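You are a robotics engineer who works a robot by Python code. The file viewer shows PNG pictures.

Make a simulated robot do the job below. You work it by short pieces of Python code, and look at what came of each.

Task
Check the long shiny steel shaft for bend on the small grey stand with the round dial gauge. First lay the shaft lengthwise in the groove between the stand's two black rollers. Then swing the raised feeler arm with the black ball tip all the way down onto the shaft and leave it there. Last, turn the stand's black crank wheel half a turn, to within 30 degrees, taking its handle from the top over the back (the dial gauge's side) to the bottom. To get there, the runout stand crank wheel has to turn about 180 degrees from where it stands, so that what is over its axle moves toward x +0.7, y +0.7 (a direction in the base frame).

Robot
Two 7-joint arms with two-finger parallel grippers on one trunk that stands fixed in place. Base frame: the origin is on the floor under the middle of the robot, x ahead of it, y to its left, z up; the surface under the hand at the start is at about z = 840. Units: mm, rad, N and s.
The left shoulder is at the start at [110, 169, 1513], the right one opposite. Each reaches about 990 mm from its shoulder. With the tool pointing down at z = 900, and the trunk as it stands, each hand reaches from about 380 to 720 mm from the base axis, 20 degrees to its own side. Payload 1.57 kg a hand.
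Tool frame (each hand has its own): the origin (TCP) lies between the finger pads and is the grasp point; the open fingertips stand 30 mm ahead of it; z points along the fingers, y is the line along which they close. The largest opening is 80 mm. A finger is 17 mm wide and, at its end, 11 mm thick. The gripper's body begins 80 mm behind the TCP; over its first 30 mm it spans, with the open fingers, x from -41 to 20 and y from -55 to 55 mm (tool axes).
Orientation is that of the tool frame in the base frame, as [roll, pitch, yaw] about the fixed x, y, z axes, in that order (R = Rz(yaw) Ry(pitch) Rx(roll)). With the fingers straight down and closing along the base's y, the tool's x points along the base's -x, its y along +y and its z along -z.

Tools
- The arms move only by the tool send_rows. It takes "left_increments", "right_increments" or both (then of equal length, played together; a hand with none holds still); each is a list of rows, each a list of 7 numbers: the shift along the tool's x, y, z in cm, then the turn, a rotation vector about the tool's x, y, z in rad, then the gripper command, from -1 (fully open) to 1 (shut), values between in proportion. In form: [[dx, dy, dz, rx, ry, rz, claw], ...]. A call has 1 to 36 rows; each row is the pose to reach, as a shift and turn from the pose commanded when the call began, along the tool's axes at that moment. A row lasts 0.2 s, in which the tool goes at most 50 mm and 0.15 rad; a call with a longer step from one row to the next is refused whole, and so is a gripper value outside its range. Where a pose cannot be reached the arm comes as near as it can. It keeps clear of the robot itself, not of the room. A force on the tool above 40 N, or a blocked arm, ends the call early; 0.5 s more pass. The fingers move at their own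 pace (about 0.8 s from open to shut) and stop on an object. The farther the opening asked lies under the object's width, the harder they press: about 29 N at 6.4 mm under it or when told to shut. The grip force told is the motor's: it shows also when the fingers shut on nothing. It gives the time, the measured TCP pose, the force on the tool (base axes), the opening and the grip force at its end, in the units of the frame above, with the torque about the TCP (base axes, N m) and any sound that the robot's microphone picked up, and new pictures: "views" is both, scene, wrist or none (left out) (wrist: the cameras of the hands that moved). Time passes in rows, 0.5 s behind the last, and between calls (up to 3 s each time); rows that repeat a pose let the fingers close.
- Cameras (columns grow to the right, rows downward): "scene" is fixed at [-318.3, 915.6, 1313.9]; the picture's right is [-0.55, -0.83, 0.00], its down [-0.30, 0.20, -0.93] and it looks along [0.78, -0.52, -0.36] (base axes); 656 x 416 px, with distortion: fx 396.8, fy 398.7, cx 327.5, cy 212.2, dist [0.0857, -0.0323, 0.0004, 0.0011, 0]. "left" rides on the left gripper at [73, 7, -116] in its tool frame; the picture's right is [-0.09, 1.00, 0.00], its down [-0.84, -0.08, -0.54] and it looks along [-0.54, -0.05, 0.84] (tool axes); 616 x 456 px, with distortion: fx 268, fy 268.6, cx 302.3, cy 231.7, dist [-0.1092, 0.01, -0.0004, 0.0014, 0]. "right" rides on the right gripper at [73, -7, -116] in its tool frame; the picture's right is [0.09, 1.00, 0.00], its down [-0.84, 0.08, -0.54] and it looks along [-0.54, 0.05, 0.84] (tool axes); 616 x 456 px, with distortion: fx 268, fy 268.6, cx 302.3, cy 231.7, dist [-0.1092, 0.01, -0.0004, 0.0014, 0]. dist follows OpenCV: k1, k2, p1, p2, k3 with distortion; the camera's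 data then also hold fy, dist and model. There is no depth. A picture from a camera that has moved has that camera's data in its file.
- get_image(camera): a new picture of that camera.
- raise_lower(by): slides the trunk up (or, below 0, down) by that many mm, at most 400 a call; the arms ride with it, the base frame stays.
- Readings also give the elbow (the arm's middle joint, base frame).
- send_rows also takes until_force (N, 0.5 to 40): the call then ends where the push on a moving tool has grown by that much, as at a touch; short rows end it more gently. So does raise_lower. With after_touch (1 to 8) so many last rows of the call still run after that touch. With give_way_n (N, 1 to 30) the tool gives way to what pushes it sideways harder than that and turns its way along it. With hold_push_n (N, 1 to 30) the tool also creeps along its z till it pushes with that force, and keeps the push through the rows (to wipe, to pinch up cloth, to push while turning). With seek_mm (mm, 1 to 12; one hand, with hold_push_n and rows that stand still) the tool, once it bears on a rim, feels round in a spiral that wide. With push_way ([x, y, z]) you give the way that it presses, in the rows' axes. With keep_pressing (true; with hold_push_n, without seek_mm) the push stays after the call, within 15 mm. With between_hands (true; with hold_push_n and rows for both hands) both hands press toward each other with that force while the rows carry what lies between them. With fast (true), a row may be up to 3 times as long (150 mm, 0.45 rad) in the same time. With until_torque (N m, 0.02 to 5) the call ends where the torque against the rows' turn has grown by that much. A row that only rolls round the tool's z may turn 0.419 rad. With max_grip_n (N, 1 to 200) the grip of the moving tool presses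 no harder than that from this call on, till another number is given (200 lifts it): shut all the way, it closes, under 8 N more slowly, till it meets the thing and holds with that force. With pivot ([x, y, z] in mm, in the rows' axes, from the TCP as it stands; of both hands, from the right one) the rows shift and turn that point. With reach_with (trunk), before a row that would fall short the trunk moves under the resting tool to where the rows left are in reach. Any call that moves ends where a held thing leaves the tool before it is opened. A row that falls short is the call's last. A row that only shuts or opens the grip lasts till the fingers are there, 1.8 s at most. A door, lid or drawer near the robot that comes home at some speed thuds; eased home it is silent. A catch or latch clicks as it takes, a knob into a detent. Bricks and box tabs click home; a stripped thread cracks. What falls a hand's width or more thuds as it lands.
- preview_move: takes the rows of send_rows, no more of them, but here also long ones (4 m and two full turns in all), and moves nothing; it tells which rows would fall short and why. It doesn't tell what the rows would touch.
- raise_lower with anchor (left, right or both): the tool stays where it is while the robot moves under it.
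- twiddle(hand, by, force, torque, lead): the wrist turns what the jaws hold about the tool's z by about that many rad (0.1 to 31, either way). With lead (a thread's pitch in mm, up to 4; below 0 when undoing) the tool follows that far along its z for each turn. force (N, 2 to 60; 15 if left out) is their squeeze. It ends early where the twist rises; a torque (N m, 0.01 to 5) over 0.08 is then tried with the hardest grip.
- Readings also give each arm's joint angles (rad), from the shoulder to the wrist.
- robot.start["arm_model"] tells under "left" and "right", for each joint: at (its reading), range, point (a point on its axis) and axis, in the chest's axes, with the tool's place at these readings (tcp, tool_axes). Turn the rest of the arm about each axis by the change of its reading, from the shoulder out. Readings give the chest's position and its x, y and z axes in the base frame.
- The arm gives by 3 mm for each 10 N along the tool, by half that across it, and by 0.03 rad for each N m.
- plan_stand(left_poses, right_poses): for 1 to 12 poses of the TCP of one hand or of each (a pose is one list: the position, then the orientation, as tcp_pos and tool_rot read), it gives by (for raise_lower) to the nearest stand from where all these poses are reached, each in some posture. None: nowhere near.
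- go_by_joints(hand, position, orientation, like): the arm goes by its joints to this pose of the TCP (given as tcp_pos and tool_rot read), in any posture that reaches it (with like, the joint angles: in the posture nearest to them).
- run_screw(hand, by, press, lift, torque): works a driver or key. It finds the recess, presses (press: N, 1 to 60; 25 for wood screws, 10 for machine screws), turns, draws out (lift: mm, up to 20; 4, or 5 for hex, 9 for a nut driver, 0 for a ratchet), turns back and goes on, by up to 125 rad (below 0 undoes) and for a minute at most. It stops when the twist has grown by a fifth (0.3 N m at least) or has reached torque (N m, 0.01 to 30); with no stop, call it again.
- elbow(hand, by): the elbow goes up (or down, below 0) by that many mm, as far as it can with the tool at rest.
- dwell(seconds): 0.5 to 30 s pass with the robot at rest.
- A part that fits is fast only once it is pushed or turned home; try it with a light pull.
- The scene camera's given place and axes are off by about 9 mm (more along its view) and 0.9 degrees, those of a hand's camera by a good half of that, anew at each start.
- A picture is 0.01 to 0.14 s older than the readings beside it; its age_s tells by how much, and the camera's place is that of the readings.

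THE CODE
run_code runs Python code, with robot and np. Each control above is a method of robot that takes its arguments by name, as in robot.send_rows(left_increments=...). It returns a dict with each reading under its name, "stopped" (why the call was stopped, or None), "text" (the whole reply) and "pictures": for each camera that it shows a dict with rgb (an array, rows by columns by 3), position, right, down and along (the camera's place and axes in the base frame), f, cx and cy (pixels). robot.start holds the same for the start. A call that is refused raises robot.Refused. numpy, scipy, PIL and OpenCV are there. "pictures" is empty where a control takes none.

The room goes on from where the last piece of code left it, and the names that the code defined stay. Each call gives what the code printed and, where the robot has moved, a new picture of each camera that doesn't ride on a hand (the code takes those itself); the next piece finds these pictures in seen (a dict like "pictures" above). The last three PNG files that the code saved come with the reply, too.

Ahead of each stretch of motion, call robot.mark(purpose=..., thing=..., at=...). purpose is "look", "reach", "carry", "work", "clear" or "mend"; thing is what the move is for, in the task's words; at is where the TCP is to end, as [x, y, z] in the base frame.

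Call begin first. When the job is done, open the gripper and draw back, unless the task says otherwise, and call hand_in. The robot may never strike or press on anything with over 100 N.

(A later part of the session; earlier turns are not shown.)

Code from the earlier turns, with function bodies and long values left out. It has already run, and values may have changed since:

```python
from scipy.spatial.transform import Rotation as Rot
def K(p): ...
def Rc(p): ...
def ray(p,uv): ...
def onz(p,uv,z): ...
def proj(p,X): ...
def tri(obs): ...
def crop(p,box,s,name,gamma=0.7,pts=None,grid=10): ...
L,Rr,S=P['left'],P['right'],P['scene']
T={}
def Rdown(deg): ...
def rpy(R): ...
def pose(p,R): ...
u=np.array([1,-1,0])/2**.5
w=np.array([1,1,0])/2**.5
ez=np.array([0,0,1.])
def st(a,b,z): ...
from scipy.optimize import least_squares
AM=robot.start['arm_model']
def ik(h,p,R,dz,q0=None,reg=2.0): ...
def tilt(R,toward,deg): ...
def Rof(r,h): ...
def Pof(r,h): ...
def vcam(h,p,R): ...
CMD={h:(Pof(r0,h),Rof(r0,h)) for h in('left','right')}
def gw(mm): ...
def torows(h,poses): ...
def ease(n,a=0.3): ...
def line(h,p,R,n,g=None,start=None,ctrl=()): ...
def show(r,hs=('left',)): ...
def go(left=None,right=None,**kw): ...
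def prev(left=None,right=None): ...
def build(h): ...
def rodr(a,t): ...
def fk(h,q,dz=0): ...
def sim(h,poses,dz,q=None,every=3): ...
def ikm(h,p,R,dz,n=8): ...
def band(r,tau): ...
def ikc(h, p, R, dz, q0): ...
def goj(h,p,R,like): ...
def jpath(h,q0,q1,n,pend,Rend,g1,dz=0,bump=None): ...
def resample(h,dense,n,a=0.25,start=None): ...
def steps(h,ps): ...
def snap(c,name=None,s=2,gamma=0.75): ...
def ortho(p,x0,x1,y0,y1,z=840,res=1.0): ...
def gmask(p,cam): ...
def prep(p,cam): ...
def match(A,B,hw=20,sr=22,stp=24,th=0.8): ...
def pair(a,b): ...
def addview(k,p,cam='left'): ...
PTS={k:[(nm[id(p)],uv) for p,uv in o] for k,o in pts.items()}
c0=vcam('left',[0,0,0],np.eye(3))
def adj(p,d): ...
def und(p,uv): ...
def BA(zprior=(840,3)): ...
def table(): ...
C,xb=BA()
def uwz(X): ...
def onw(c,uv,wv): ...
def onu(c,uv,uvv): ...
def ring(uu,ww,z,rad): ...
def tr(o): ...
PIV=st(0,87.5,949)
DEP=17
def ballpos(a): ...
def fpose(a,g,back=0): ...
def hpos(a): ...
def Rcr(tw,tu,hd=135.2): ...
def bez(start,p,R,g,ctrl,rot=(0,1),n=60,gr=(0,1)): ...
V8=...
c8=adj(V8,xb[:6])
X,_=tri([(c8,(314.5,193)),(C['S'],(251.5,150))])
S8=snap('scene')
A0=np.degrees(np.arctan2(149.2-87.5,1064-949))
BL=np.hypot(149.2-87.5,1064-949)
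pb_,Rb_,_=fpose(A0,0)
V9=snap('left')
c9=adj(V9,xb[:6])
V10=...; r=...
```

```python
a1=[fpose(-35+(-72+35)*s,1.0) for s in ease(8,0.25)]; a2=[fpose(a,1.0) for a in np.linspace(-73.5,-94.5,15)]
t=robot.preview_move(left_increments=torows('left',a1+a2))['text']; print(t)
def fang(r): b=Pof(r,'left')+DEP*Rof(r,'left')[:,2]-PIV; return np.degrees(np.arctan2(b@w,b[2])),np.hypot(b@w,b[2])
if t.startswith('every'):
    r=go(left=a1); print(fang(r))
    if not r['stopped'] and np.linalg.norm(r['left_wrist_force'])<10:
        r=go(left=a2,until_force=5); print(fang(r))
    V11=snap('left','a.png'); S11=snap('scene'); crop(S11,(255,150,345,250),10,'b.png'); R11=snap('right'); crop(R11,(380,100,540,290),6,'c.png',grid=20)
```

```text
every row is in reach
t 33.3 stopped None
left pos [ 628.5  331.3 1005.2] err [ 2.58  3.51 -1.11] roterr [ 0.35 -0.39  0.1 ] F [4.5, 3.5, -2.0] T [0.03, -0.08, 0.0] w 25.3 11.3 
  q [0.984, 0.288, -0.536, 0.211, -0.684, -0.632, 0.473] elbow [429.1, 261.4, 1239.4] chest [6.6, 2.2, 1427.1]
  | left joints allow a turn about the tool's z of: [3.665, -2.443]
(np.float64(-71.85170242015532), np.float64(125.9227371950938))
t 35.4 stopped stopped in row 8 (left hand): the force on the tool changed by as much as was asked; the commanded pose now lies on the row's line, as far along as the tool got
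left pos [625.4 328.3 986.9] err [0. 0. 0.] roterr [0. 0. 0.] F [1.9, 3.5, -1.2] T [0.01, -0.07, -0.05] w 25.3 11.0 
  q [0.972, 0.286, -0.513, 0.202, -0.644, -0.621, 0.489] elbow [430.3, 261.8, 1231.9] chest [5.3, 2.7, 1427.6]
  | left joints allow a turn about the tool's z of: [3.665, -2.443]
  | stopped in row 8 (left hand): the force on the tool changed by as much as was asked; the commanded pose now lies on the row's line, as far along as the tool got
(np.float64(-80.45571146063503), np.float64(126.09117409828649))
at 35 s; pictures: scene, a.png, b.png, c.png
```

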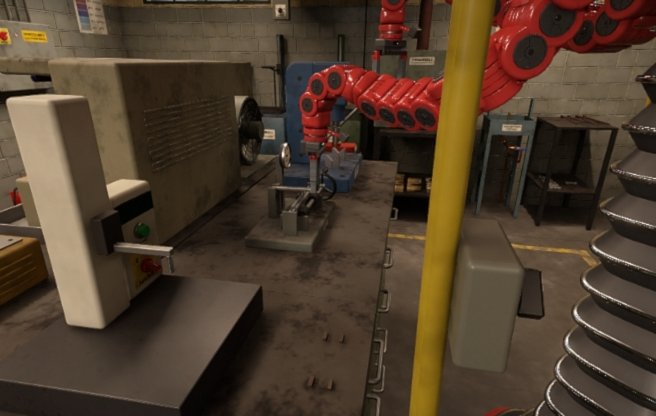

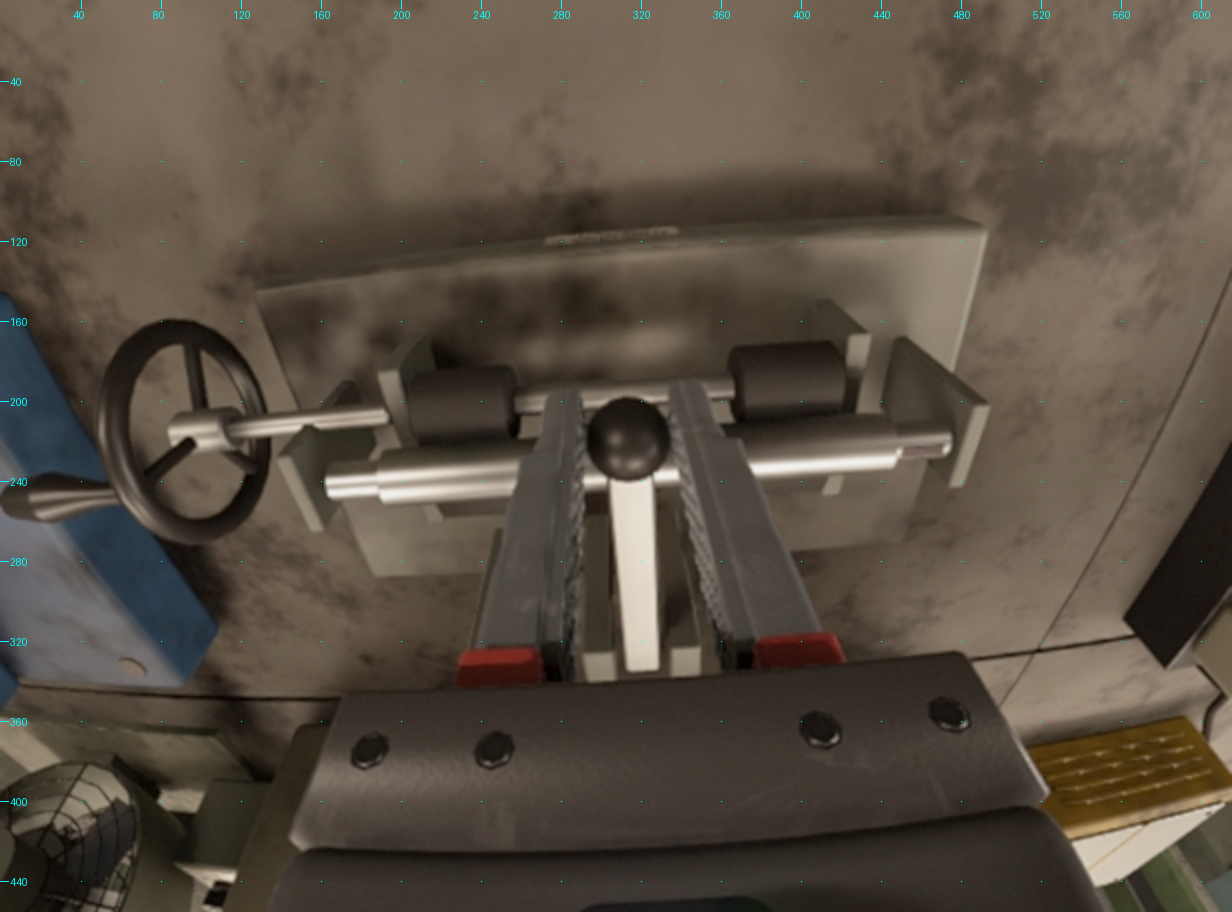

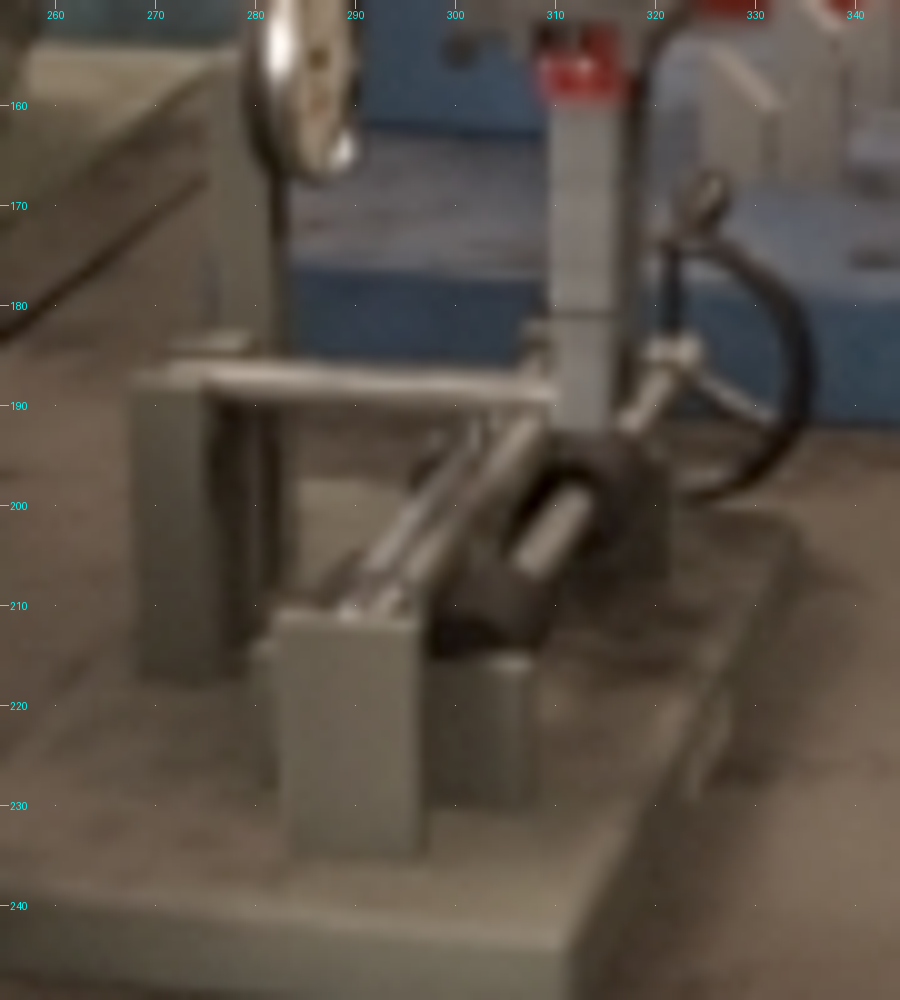

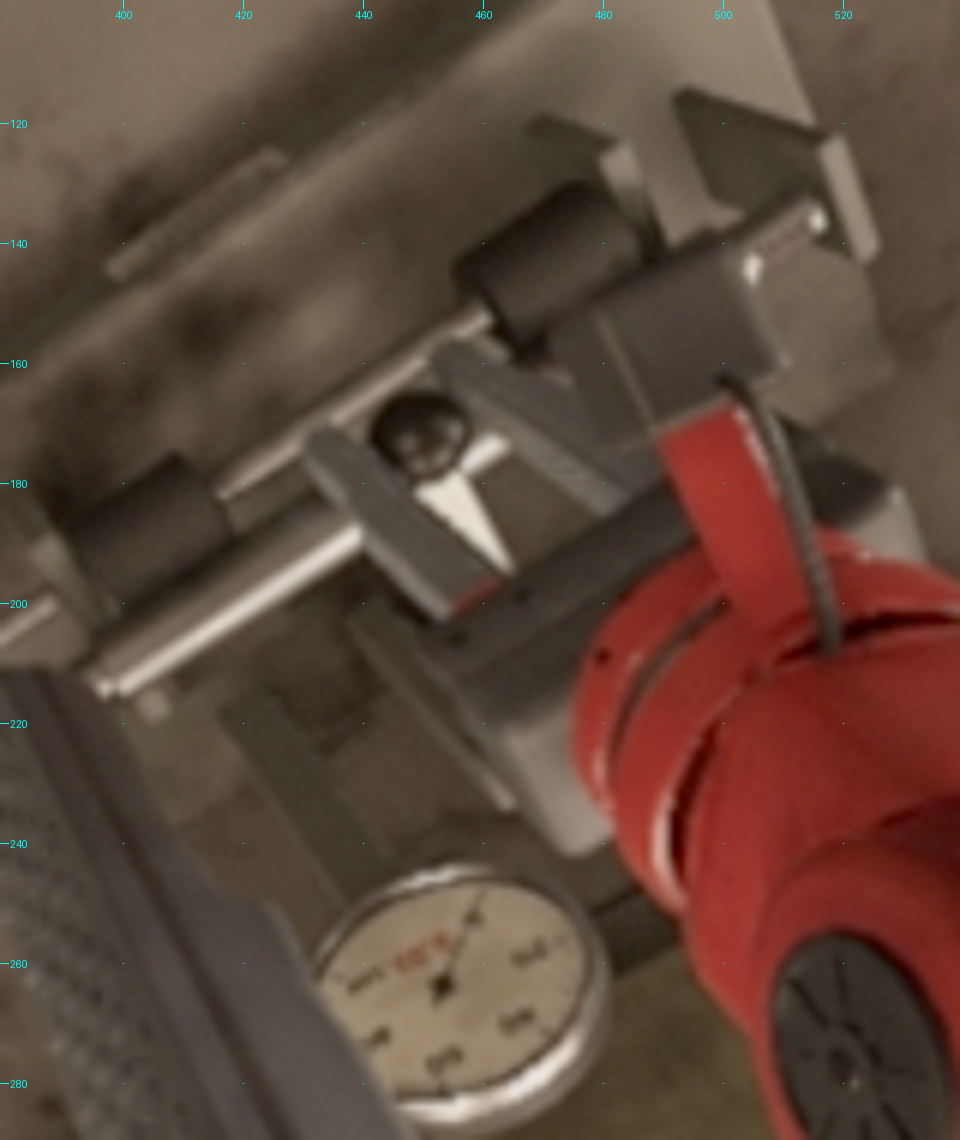

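```python
V10['mask']=V11['mask']=[[[285,170],[340,170],[345,345],[290,345]]]
addview('V10',V10); addview('V11',V11)
PTS['A']+=[('V10',(467,17)),('V11',(492.5,115))]; PTS['C']+=[('V10',(135.5,48.5)),('V11',(127.5,146.5))]
PTS['stop1a']+=[('V10',(460.7,86)),('V11',(494,202))]; PTS['stop1b']+=[('V10',(451.5,127.5)),('V11',(481.5,242))]
PTS['dial']+=[('V10',(227,258.7))]
PTS['br1a']+=[('V10',(406.5,55.5)),('V11',(429,167))]; PTS['br2a']+=[('V10',(198,75)),('V11',(194,184.5))]
PTS['hub']+=[('V10',(113,109)),('V11',(101,214.5))]; PTS['htip']+=[('V10',(26,142))]
for k in ('axF1','axF2','axB1','axB2','stud','ball'): PTS.pop(k,None)
C,xb=BA(); table()
crop(V10,(15,45,155,175),8,'a.png'); crop(V11,(0,150,145,285),8,'b.png'); crop(Rr,(310,195,380,270),13,'c.png')
```

```text
V10 L 53 [ 2.97 -1.99  0.  ]
V10 R 66 [-2.78  5.08  0.  ]
V10 S 56 [-13.51   8.68   0.  ]
V10 V1 58 [-0.98 -2.36  0.  ]
V10 V2 28 [-6.98 -2.27  0.  ]
V10 V3 10 [-11.84  -0.69   0.  ]
V10 V5 44 [-2.78 -2.69  0.  ]
V11 L 48 [5.07 3.56 0.  ]
V11 R 70 [-0.6   7.28  0.  ]
V11 S 54 [-15.55  13.66   0.  ]
V11 V1 35 [0.58 3.66 0.  ]
V11 V2 14 [-6.   3.8  0. ]
V11 V3 4 [-10.95   5.13   0.  ]
V11 V5 22 [-1.35  3.41  0.  ]
V11 V6 4 [ 7.32 -3.56  0.  ]
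V11 V10 43 [1.59 6.11 0.  ]
left [-7.6  -0.23 -4.86  1.97  8.29 -0.9 ] [0.26 0.52 0.76 0.62 0.93 1.08] 
right [-2.03 -9.58  5.34 -8.45  0.72  3.54] 
scene [ 1.43 -3.39  1.91  3.16  2.5  -6.43] 
z 837.944336970255 0.8821197018495756 rms 0.4214970904064183 
 [[ 0.53  0.35  0.02  0.25  0.18 -0.12]
 [ 0.24 -0.33 -0.27 -0.78  0.99  1.65]
 [ 0.2   0.05  0.34  0.88 -0.23  0.41]
 [ 0.78  0.15  0.2  -0.01 -0.11 -0.57]
 [-0.98 -0.24  0.31  0.74 -0.72 -0.39]
 [ 0.08 -0.3   0.03  0.38  0.78 -1.9 ]
 [-0.85 -0.74 -0.93 -2.1   0.99 -0.16]
 [ 0.51  0.95 -0.38  1.05 -0.23  1.2 ]]
A [486.35 425.95 865.9 ] [0.9, 0.7, 0.3, 1.5, 1.2, 0.3] uw -168.1 -66.6
B [614.92 556.12 866.76] [0.6, 0.7, 0.6] uw -169.2 116.3
C [722.23 191.04 866.86] [1.6, 2.1, 1.7, 1.3, 0.7] uw 164.8 -65.9
stop1a [541.66 437.61 937.88] [0.6, 1.1, 0.9, 0.7, 0.5] uw -137.2 -19.3
stop1b [567.77 465.38 937.38] [0.2, 0.2, 0.4, 0.7, 0.2] uw -138.4 18.8
dial [ 747.44  352.53 1038.79] [0.3, 0.4, 0.3, 0.2] uw 68.4 66.1
post1 [699.4  430.14 963.34] [0.3, 0.6, 0.6, 0.3] uw -20.4 87.0
post2 [727.19 403.63 961.39] [0.3, 0.7, 0.6, 0.5] uw 18.0 87.9
br1a [558.16 393.42 910.87] [0.8, 0.6, 0.1, 0.3, 1.0] uw -94.3 -38.8
br1b [613.81 449.39 908.95] [0.3, 0.1, 0.3] uw -94.5 40.1
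br2a [690.68 261.8  909.32] [0.4, 0.1, 0.4, 0.2] uw 92.5 -38.2
br2b [744.98 316.95 910.36] [0.9, 0.9] uw 91.9 39.2
hub [767.98 208.87 914.41] [0.8, 0.8, 1.0, 1.0] uw 184.5 -21.0
htip [825.61 155.88 951.71] [1.7, 2.5, 3.8] uw 262.8 -17.7
chock1 [106.52 658.94 844.93] [0.6, 0.6, 0.6] uw -601.4 -170.4
chock2 [ 85.15 637.33 845.1 ] [0.5, 0.4, 0.2] uw -601.3 -200.8
plateb [326.9  639.14 838.13] [0.0, 0.2, 0.2] uw -431.6 -28.6
at 35 s; pictures: a.png, b.png, c.png
```

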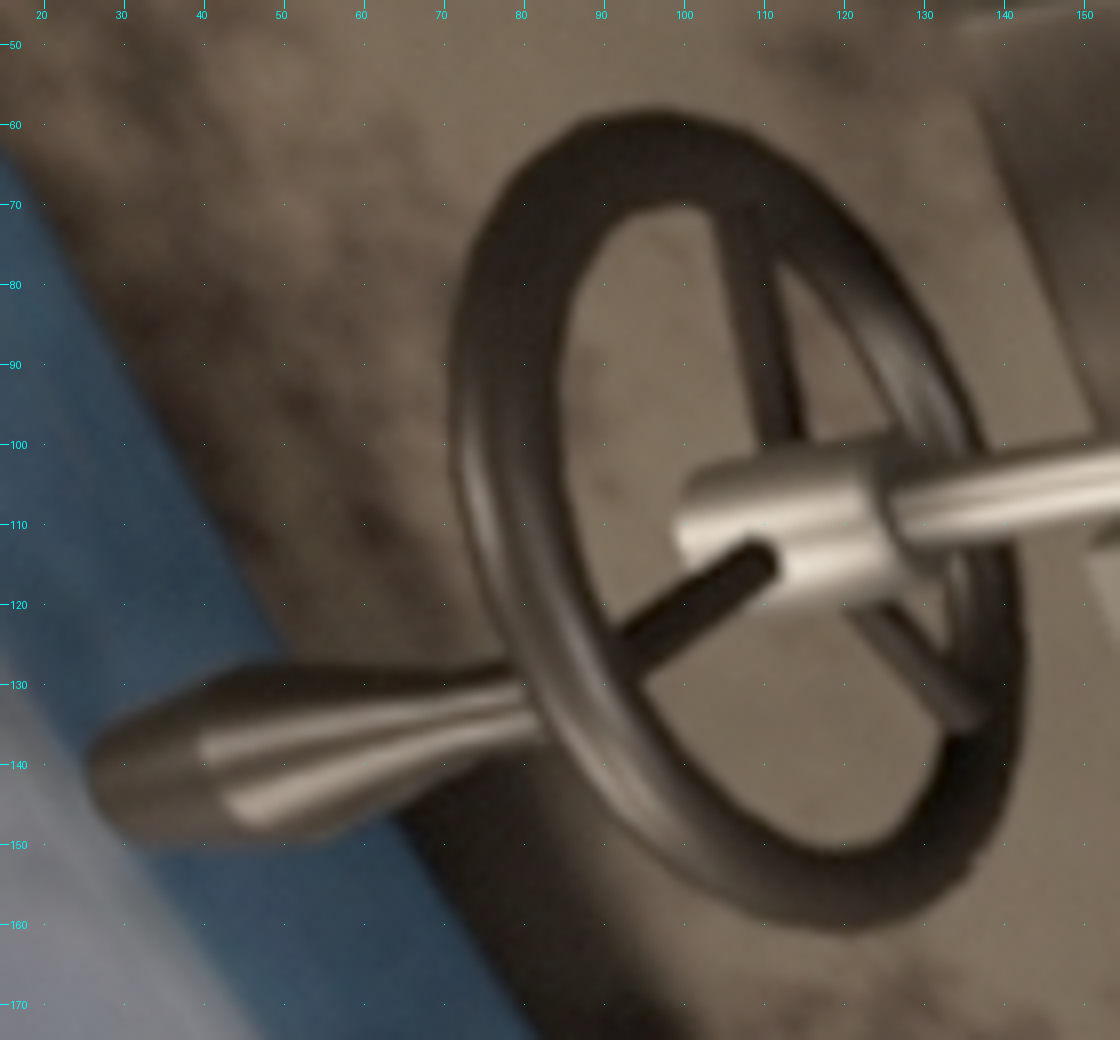

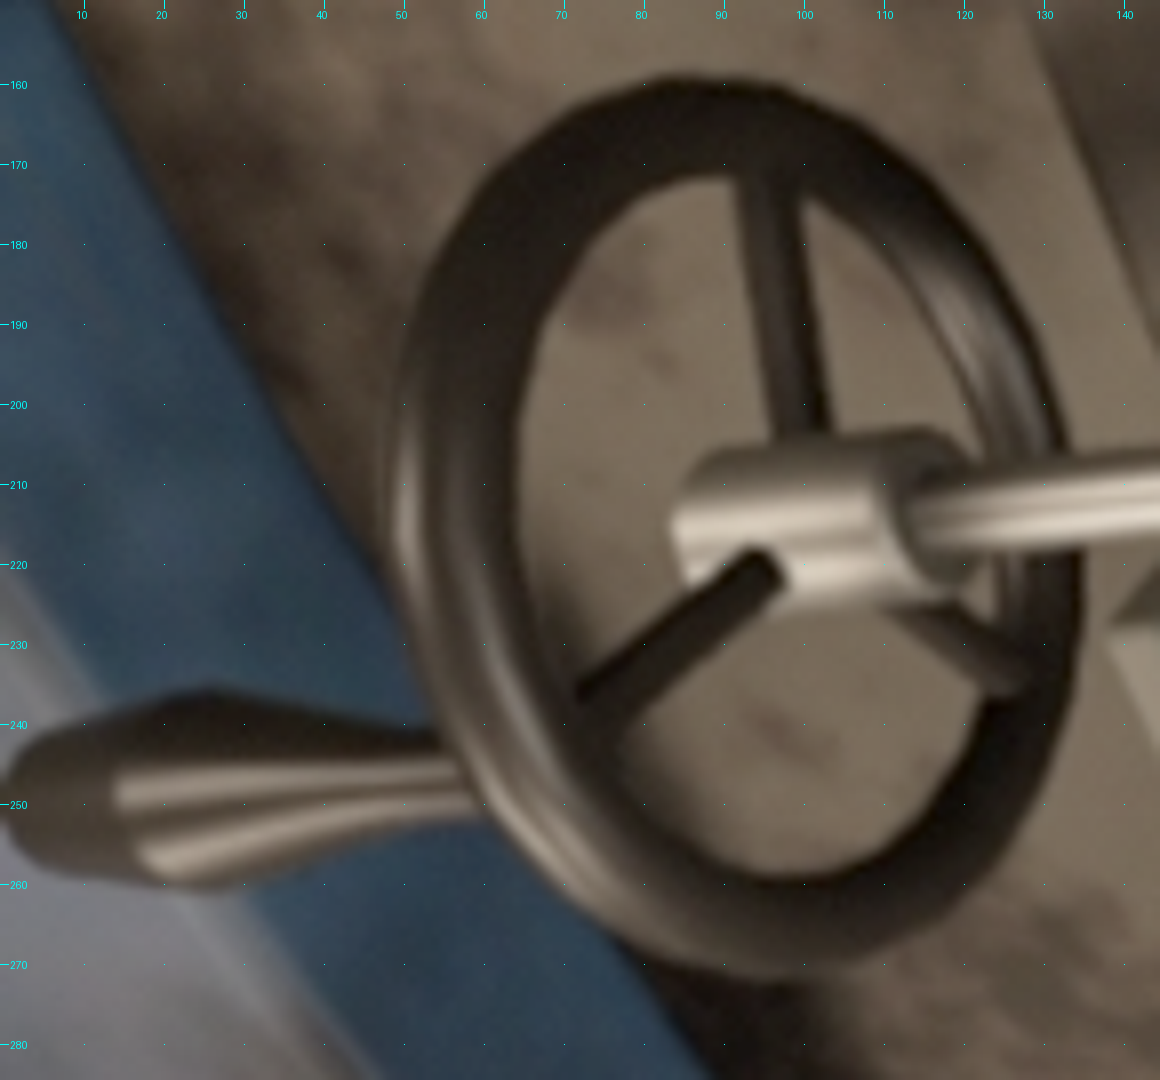

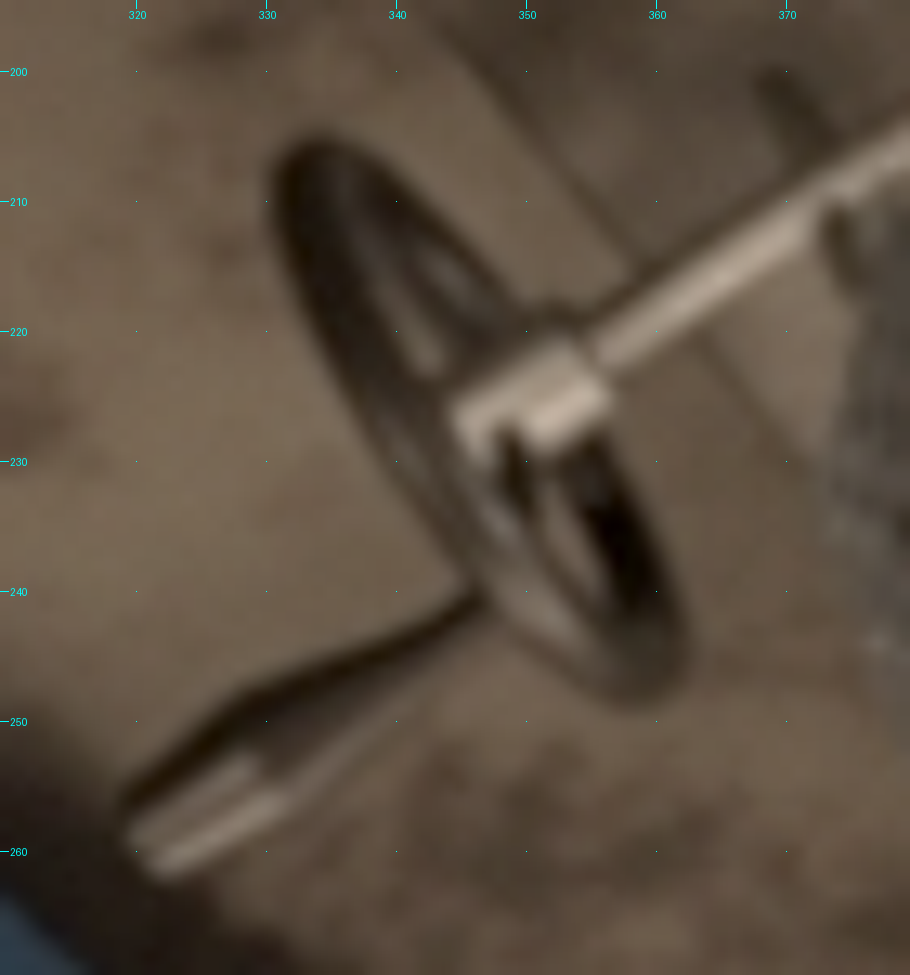

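```python
sil={'V10':[(96.5,58),(78,69),(70.5,95),(80,130),(100,155),(120,161),(137,151),(142.7,128),(131,85),(116,66),(84,97),(98,70),(119,151),(131.5,140),(100,137)],
'V11':[(86,158.7),(60,172),(47,210),(60,252),(98,272),(122,259),(134.7,225),(124,184),(64,208),(88,171.5),(98,258.5),(120,241)],
'R':[(334,204.7),(330.3,210),(335.5,224),(345,238),(358,249),(362.6,244),(359.5,233),(345,213.5)],
'S':[(336.3,186),(323,199.7),(332,195.5),(332,177),(311,177)]}
tt=np.linspace(0,2*np.pi,720)
def fw(x):
    Cc=st(*x[:3])+x[3]*(np.outer(np.cos(tt),w)+np.outer(np.sin(tt),ez)); res=[]
    for k,v in sil.items():
        for uv in v:
            o,d=ray(C[k],uv); res.append((np.linalg.norm(np.cross(Cc-o,d),axis=1).min()-x[4])/(2 if k=='S' else 1))
    return res
s=least_squares(fw,[185,-20,912,42,5],diff_step=1e-4); print(s.x,np.std(s.fun))
print('belly',tr([(C['V10'],(48,139)),(C['V11'],(25,248)),(C['R'],(330,252.7)),(C['S'],(324.8,170))]))
print('neck',tr([(C['V10'],(78,132.3)),(C['V11'],(55,246.5)),(C['R'],(345,242))]))
print('belly dia',np.linalg.norm(onu(C['V11'],(25,235.5),242)-onu(C['V11'],(25,261),242)),np.linalg.norm(onz(C['R'],(327,248),953)-onz(C['R'],(332,257),953)))
print('belly u',uwz(onz(C['R'],(330,252.7),953)),'tip',uwz(onz(C['R'],(320,259),953)))
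print('blue',tr([(C['V10'],(105,253)),(C['V11'],(92,341)),(C['R'],(345,311)),(C['L'],(276,307))]),tr([(C['V10'],(118,229.5)),(C['V11'],(108,314))]))
```

```text
[192.02 -18.54 909.01  44.55   5.36] 0.566440335503987
belly (array([238.18, -18.17, 952.79]), [0.5, 0.1, 0.2, 0.5])
neck (array([202.76, -18.76, 953.11]), [0.6, 1.1, 1.4])
belly dia 21.450319570501474 23.617233694940417
belly u [237.93 -18.27 953.  ] tip [261.43 -18.36 953.  ]
blue (array([344.85, 200.33, 891.78]), [1.8, 1.0, 0.1, 1.6]) (array([345.85, 198.3 , 839.69]), [0.2, 0.2])
at 35 s; pictures: none, as the robot has not moved
```

```python
AX=st(237,-18.5,909); CR=44.0; DH=20
def cpose(a,g,tws=(50,45,30),tu=7,back=0):
    tw=np.polyval(np.polyfit([0,90,180],tws,2),a); R=Rcr(tw,tu); return (hpos(a)-(DH+back)*R[:,2],R,g)
def margin(p,R,dz):
    for m in (50,40,30,20,10,0):
        if ik('left',p+m*np.array([0.92,0,-0.39]),R,dz,[0.1,0.42,-0.15,0.03,0,-0.4,0],reg=0.5)[1]<0.5: return m
    return -1
for tws,tu in [((50,45,30),7),((48,42,25),8),((50,45,35),0)]:
    for dz in (-150,-200,-250):
        print(tws,tu,dz,[margin(*cpose(a,0,tws,tu)[:2],dz) for a in (0,60,100,140,180)])
for dz in (-200,):
    for a,b in [(0,45),(0,0),(90,0),(180,0),(180,100)]:
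        p,R,_=cpose(a,0,back=b); q,e=ikc('left',p,R,dz,[0.3,0.42,-0.3,0.1,-0.5,-0.4,-0.5]); print(a,b,q,round(e,2),fk('left',q,dz)[2][[5,9,11,13]].round(0).tolist(),'low finger',(p+R@[0,25,30])[2].round(1),(p+R@[0,-25,30])[2].round(1))
print(robot.plan_stand(left_poses=[pose(*cpose(a,0)[:2]) for a in (0,45,90,120,150,180)])['text'])
```

```text
(50, 45, 30) 7 -150 [50, 40, 20, 10, 20]
(50, 45, 30) 7 -200 [50, 50, 30, 30, 30]
(50, 45, 30) 7 -250 [50, 50, 40, 30, 30]
(48, 42, 25) 8 -150 [50, 40, 20, 10, 10]
(48, 42, 25) 8 -200 [50, 50, 30, 20, 20]
(48, 42, 25) 8 -250 [50, 50, 40, 30, 20]
(50, 45, 35) 0 -150 [40, 10, 0, -1, 0]
(50, 45, 35) 0 -200 [50, 20, 10, 0, 10]
(50, 45, 35) 0 -250 [50, 20, 10, 10, 20]
0 45 [-0.08  0.32 -0.24  0.33 -0.98 -0.54 -0.87] 0.0 [[255.0, 146.0, 1064.0], [443.0, 43.0, 1053.0], [524.0, 24.0, 1129.0], [632.0, 47.0, 1132.0]] low finger 994.5 956.2
0 0 [-0.11  0.33 -0.14  0.29 -0.81 -0.51 -0.79] 0.0 [[259.0, 147.0, 1068.0], [461.0, 69.0, 1043.0], [551.0, 48.0, 1108.0], [660.0, 67.0, 1103.0]] low finger 965.8 927.5
90 0 [-0.22  0.37  0.04  0.21 -0.5  -0.46 -0.72] 0.0 [[271.0, 137.0, 1084.0], [491.0, 106.0, 1055.0], [593.0, 89.0, 1097.0], [701.0, 108.0, 1074.0]] low finger 919.7 884.3
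180 0 [-0.36  0.39  0.16  0.18 -0.19 -0.49 -0.75] 0.0 [[271.0, 120.0, 1092.0], [495.0, 110.0, 1069.0], [600.0, 99.0, 1107.0], [704.0, 111.0, 1067.0]] low finger 868.9 843.9
180 100 [ 0.19  0.37 -0.35  0.28 -0.75 -0.62 -0.8 ] 0.0 [[271.0, 182.0, 1085.0], [470.0, 90.0, 1098.0], [553.0, 74.0, 1171.0], [660.0, 85.0, 1153.0]] low finger 954.9 929.9
by: None
at 35 s; pictures: scene
```

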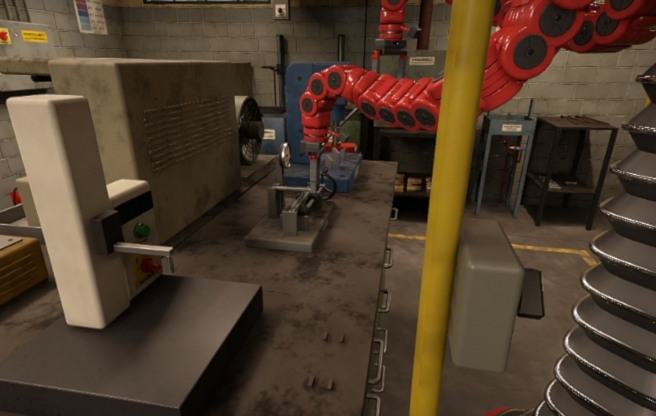

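```python
pm_=Pof(r,'left'); CMD['left']=fpose(-80.4,1)[:2]
print('drill lever',tri([(C['L'],(53,427)),(C['S'],(368,97.5))]))
q=(pm_+[0,0,-2.5]-1.0*w,CMD['left'][1],1.0)
r=go(left=[q,q]); print(fang(r),uwz(Pof(r,'left')))
V12=snap('left'); crop(V12,(230,150,400,350),5,'a.png',pts=[(313.7,218.5)])
```

```text
drill lever (array([1173.28, -305.67, 1142.71]), [0.2, 0.2])
t 36.0 stopped None
left pos [624.9 328.4 986. ] err [0.21 0.81 1.6 ] roterr [0.01 0.2  0.33] F [-0.2, 0.5, 4.2] T [0.05, 0.03, 0.03] w 25.3 11.4 
  q [0.969, 0.295, -0.501, 0.195, -0.607, -0.62, 0.501] elbow [428.6, 269.3, 1235.4] chest [3.4, 0.6, 1427.7]
  | left joints allow a turn about the tool's z of: [3.665, -2.443]
(np.float64(-80.8925476460141), np.float64(126.37500604367993)) [ -1.15 -37.62 986.  ]
at 36 s; pictures: scene, a.png
```

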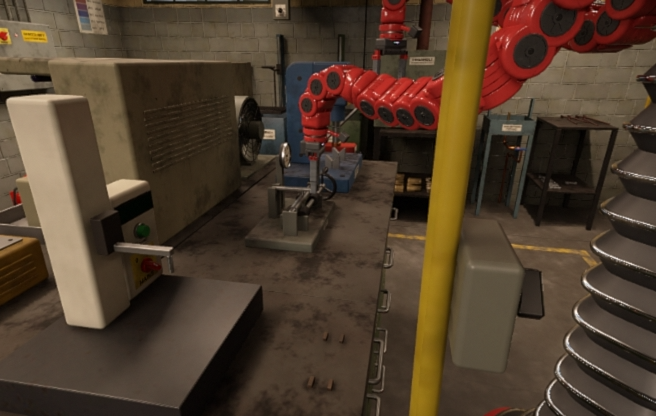

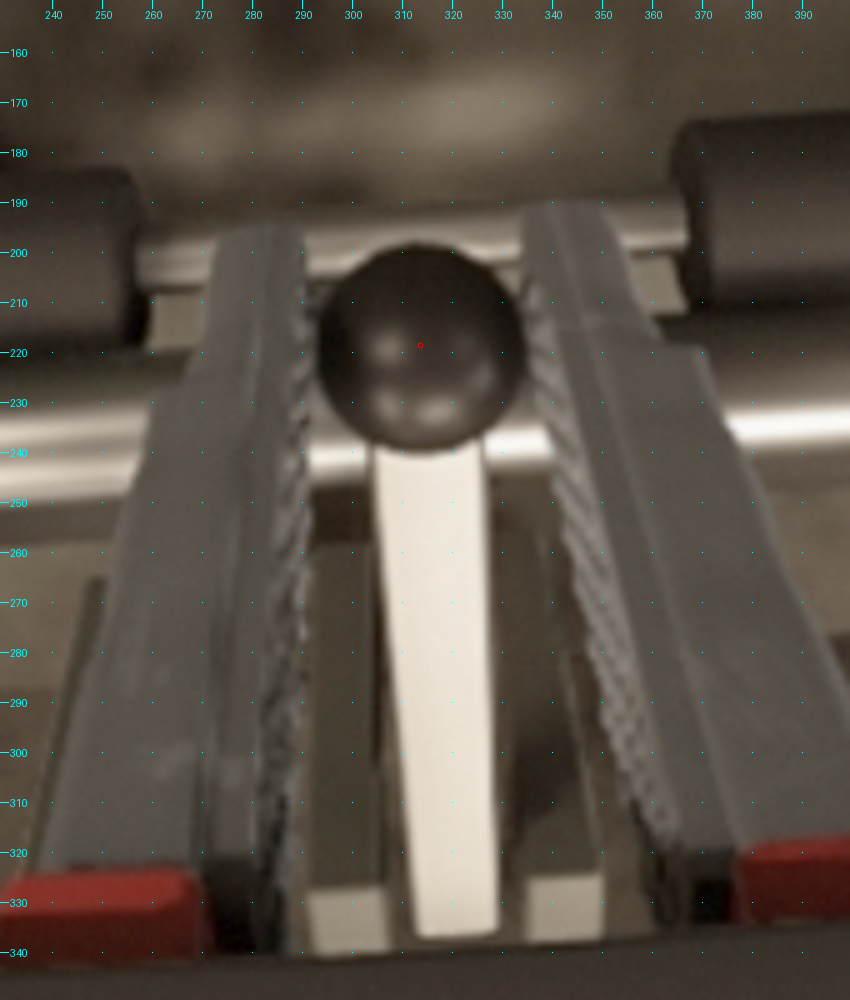

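```python
CMD['right']=(Pof(r,'right'),Rof(r,'right')); SHR=fk('right',AM['right']['at'])[2][0]
def rpose(s):
    Q=Rot.from_rotvec([0,0,np.radians(-36*s)]).as_matrix(); return (SHR+Q@(RP0-SHR)+[0,0,-20*s],Q@RR0,-1.0)
RP0,RR0=CMD['right']
p0,R0=CMD['left']; rel=[(p0,R0,gw(44))]
ph,Rh,_=cpose(0,0,back=42); print(uwz(ph))
mv=resample('left',bez(rel[-1],ph,Rh,gw(44),[p0+[0,0,85],p0+[0,0,60]+40*u,ph-60*Rh[:,2]],rot=(0.12,0.95)),22,a=0.2,start=rel[-1])
rm=[rpose(s) for s in ease(14)]+[rpose(1)]*8
print(steps('left',mv),steps('right',rm))
prev(mv,rm)
ql=np.array(r['left_joint angles']); qr=np.array(r['right_joint angles'])
for i,(a,b) in enumerate(zip(mv,rm)):
    ql,e=ik('left',a[0],a[1],0,ql); qr,e2=ik('right',b[0],b[1],0,qr)
    A=np.vstack([fk('left',ql)[2][4:],a[0]]);B=np.vstack([fk('right',qr)[2][4:],b[0],b[0]+[0,0,80]])
    if i%2: print(i,'tip',uwz(a[0]+30*a[1][:,2]).round(0),round(e,1),round(e2,1),ql,'gap',np.linalg.norm(A[:,None]-B[None],axis=2).min().round(0))
```

```text
[229.44 -65.64 992.56]
(np.float64(18.464630814215262), 0.11392216911928016) (np.float64(35.11441654363341), 0.06411413578754692)
every row is in reach
1 tip [  0. -38. 971.] 0.0 0.0 [ 0.97  0.3  -0.51  0.2  -0.6  -0.63  0.51] gap 221.0
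3 tip [ 10. -38. 999.] 0.0 0.0 [ 0.97  0.31 -0.55  0.2  -0.68 -0.64  0.46] gap 247.0
5 tip [  28.  -39. 1010.] 0.0 0.0 [ 0.94  0.3  -0.6   0.19 -0.86 -0.62  0.33] gap 275.0
7 tip [  51.  -42. 1013.] 0.0 0.0 [ 0.88  0.28 -0.63  0.19 -1.03 -0.6   0.19] gap 301.0
9 tip [  77.  -46. 1013.] 0.0 0.0 [ 0.79  0.26 -0.63  0.19 -1.18 -0.57  0.06] gap 329.0
11 tip [ 106.  -50. 1011.] 0.0 0.0 [ 0.72  0.24 -0.63  0.18 -1.3  -0.53 -0.04] gap 341.0
13 tip [ 138.  -54. 1007.] 0.0 0.0 [ 0.67  0.24 -0.62  0.17 -1.39 -0.49 -0.11] gap 324.0
15 tip [ 171.  -57. 1002.] 0.0 0.0 [ 0.61  0.24 -0.6   0.15 -1.44 -0.45 -0.17] gap 299.0
17 tip [205. -58. 993.] 0.0 0.0 [ 0.54  0.25 -0.55  0.13 -1.46 -0.41 -0.2 ] gap 282.0
19 tip [227. -52. 982.] 0.0 0.0 [ 0.48  0.27 -0.5   0.1  -1.44 -0.38 -0.21] gap 280.0
21 tip [233. -43. 973.] 0.0 0.0 [ 0.42  0.29 -0.45  0.09 -1.37 -0.37 -0.17] gap 282.0
at 36 s; pictures: scene
```

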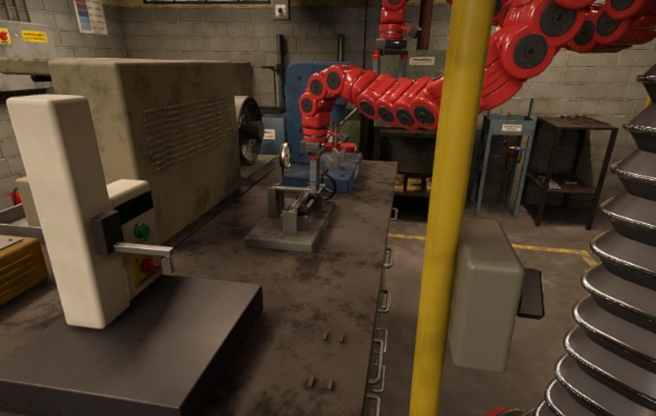

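```python
robot.mark(purpose='clear',thing='feeler arm with the black ball tip',at=p0.round(0).tolist())
r=go(left=rel+rel)
if r['left_width']>38:
    robot.mark(purpose='reach',thing='black crank wheel',at=cpose(0,0)[0].round(0).tolist())
    r=go(left=mv,right=rm); V13=snap('left','a.png'); R13=snap('right','b.png')
    print(robot.plan_stand(left_poses=[pose(*cpose(a,0)[:2]) for a in (0,45,90,120,150,180)])['text'])
```

```text
t 37.9 stopped None
left pos [625.2 328.8 985.8] err [0.51 1.21 1.4 ] roterr [-0.32  0.27  0.15] F [-0.1, -0.3, 0.1] T [0.03, -0.01, 0.04] w 44.5 0.1 
  q [0.967, 0.295, -0.501, 0.195, -0.602, -0.621, 0.501] elbow [432.6, 269.4, 1236.6] chest [5.3, 0.5, 1427.0]
  | left joints allow a turn about the tool's z of: [3.665, -2.443]
t 43.5 stopped None
left pos [769.  146.3 993.3] err [0.86 0.76 0.74] roterr [0.01 0.27 0.23] F [-0.7, -0.7, -0.4] T [0.0, 0.0, -0.03] w 44.5 0.1 
  q [0.367, 0.272, -0.431, 0.129, -1.349, -0.37, -0.267] elbow [421.5, 81.5, 1182.3] chest [5.3, -0.1, 1429.1]
right pos [ 651.4 -229.3 1223.7] err [-2.26 -1.17  0.1 ] roterr [-0.19  0.13 -0.1 ] F [0.4, 0.1, 0.3] T [-0.02, -0.04, 0.0] w 80.2 0.0 
  q [0.96, 0.592, -0.546, 0.108, 0.204, -0.698, 0.857] elbow [461.9, -271.2, 1439.4] chest [5.3, -0.1, 1429.1]
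  | left joints allow a turn about the tool's z of: [3.84, -3.316]
  | right joints allow a turn about the tool's z of: [2.094, -3.84]
by: -300.0
at 43 s; pictures: scene, a.png, b.png
```

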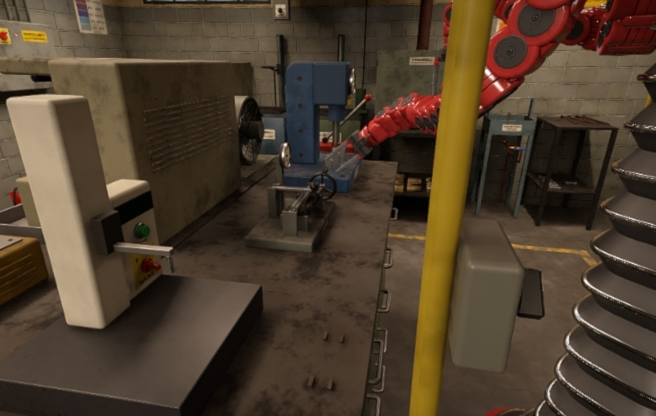

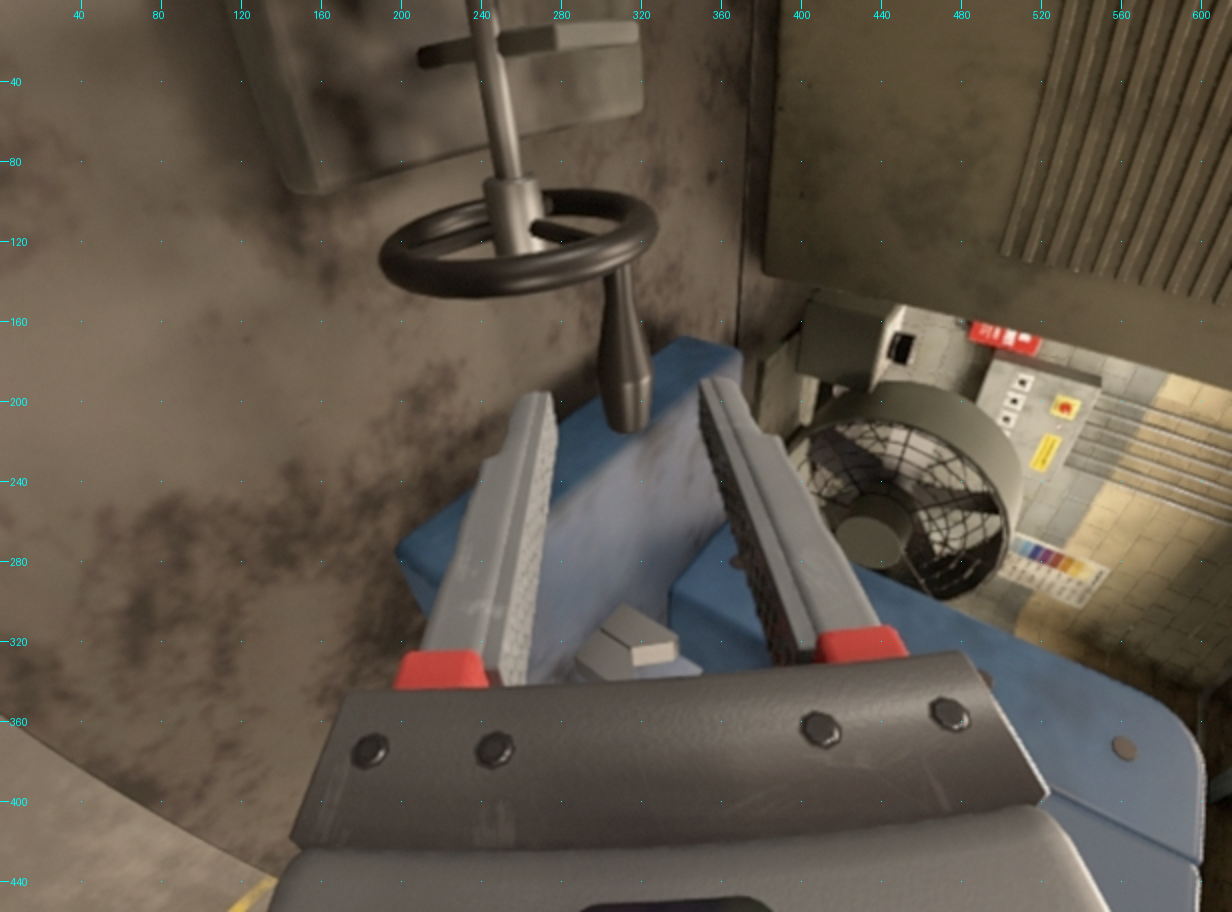

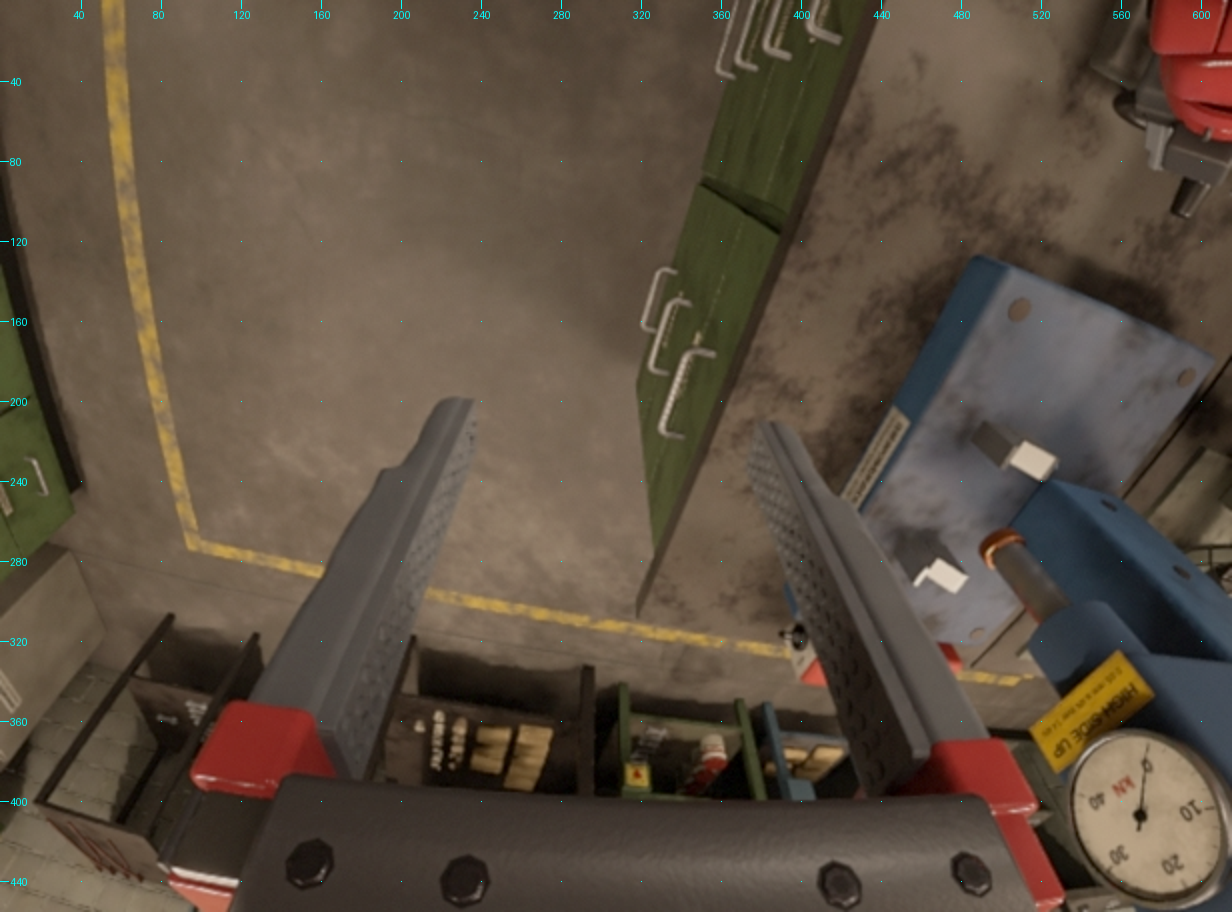

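```python
c13=adj(V13,xb[:6]); print('belly px',proj(c13,st(238,-18.5,953)),'hub',proj(c13,st(192,-18.5,909)))
sil['V13']=[(189,127),(240,148.5),(290,141.5),(328.5,113),(290,94.5),(215,107.5)]; C['V13']=c13
s=least_squares(fw,[192,-19,909,44,5],diff_step=1e-4); print(s.x,np.std(s.fun),s.fun[-6:])
print('belly',tr([(c13,(312,187)),(C['V10'],(48,139)),(C['V11'],(25,248)),(C['R'],(330,252.7)),(C['S'],(324.8,170))]))
for DZ in (-260,-300):
    q=np.array(r['left_joint angles'])
    for dz in np.linspace(0,DZ,8): q,e=ik('left',ph,Rh,dz,q)
    print(DZ,q,round(e,1),fk('left',q,DZ)[2][[3,5,7,9,11]].round(0).tolist())
    sim('left',[cpose(0,0,back=20)]+[cpose(a,0) for a in range(0,181,15)]+[cpose(180,0,back=b) for b in (30,60,90,120)],DZ,q,every=3)
S13=snap('scene'); crop(S13,(255,125,365,250),8,'a.png')
```

```text
belly px [[309.55 186.62]] hub [[257.41 115.69]]
[192.43 -18.31 908.81  44.62   5.37] 0.6655719427851274 [-0.77  0.29  1.24  1.24 -0.71 -1.38]
belly (array([238.03, -18.13, 953.3 ]), [1.4, 0.2, 0.5, 0.3, 0.9])
-260 [ 0.5   0.39 -0.62  0.2  -1.21 -0.55 -0.66] 0.0 [[165.0, 201.0, 1076.0], [266.0, 217.0, 1036.0], [351.0, 140.0, 1032.0], [441.0, 80.0, 1071.0], [523.0, 41.0, 1135.0]]
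0 [782. 155. 979.] 0.0 [ 0.48  0.4  -0.58  0.19 -1.15 -0.53 -0.64] [[268.0, 218.0, 1037.0], [451.0, 89.0, 1064.0], [537.0, 50.0, 1124.0]]
3 [810. 180. 960.] 0.0 [ 0.44  0.42 -0.49  0.17 -0.99 -0.5  -0.61] [[275.0, 219.0, 1046.0], [474.0, 112.0, 1062.0], [566.0, 75.0, 1113.0]]
6 [825. 195. 934.] 0.0 [ 0.4   0.44 -0.41  0.14 -0.85 -0.48 -0.59] [[281.0, 218.0, 1052.0], [490.0, 129.0, 1061.0], [588.0, 95.0, 1103.0]]
9 [823. 193. 902.] 0.0 [ 0.37  0.44 -0.37  0.13 -0.73 -0.47 -0.58] [[283.0, 216.0, 1054.0], [497.0, 136.0, 1057.0], [598.0, 105.0, 1094.0]]
12 [805. 176. 883.] 0.0 [ 0.38  0.45 -0.37  0.13 -0.6  -0.5  -0.58] [[284.0, 217.0, 1057.0], [498.0, 140.0, 1063.0], [599.0, 110.0, 1100.0]]
15 [772. 152. 934.] 0.0 [ 0.5   0.46 -0.49  0.16 -0.61 -0.58 -0.59] [[279.0, 233.0, 1063.0], [482.0, 135.0, 1093.0], [572.0, 100.0, 1149.0]]
17 [746. 136. 985.] 0.0 [ 0.56  0.48 -0.57  0.18 -0.63 -0.64 -0.58] [[278.0, 241.0, 1073.0], [467.0, 128.0, 1122.0], [545.0, 88.0, 1192.0]]
-300 [ 0.47  0.43 -0.6   0.21 -1.11 -0.58 -0.68] 0.0 [[171.0, 202.0, 1040.0], [276.0, 219.0, 1012.0], [362.0, 144.0, 1013.0], [448.0, 83.0, 1058.0], [524.0, 42.0, 1129.0]]
0 [782. 155. 979.] 0.0 [ 0.46  0.43 -0.57  0.2  -1.07 -0.56 -0.67] [[277.0, 219.0, 1012.0], [458.0, 91.0, 1051.0], [537.0, 51.0, 1119.0]]
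3 [810. 180. 960.] 0.0 [ 0.42  0.45 -0.48  0.17 -0.92 -0.53 -0.65] [[282.0, 219.0, 1019.0], [479.0, 113.0, 1048.0], [566.0, 75.0, 1108.0]]
6 [825. 195. 934.] 0.0 [ 0.38  0.46 -0.4   0.15 -0.8  -0.51 -0.63] [[286.0, 218.0, 1023.0], [494.0, 129.0, 1046.0], [587.0, 95.0, 1098.0]]
9 [823. 193. 902.] 0.0 [ 0.36  0.46 -0.37  0.14 -0.69 -0.5  -0.62] [[287.0, 216.0, 1024.0], [500.0, 136.0, 1042.0], [597.0, 105.0, 1088.0]]
12 [805. 176. 883.] 0.0 [ 0.37  0.47 -0.36  0.14 -0.56 -0.53 -0.62] [[288.0, 217.0, 1027.0], [501.0, 140.0, 1047.0], [598.0, 110.0, 1094.0]]
15 [772. 152. 934.] 0.0 [ 0.46  0.49 -0.46  0.17 -0.54 -0.61 -0.61] [[286.0, 230.0, 1036.0], [487.0, 135.0, 1079.0], [571.0, 100.0, 1144.0]]
17 [746. 136. 985.] 0.0 [ 0.5   0.52 -0.52  0.19 -0.54 -0.66 -0.6 ] [[286.0, 236.0, 1048.0], [474.0, 128.0, 1110.0], [544.0, 88.0, 1187.0]]
at 43 s; pictures: a.png
```

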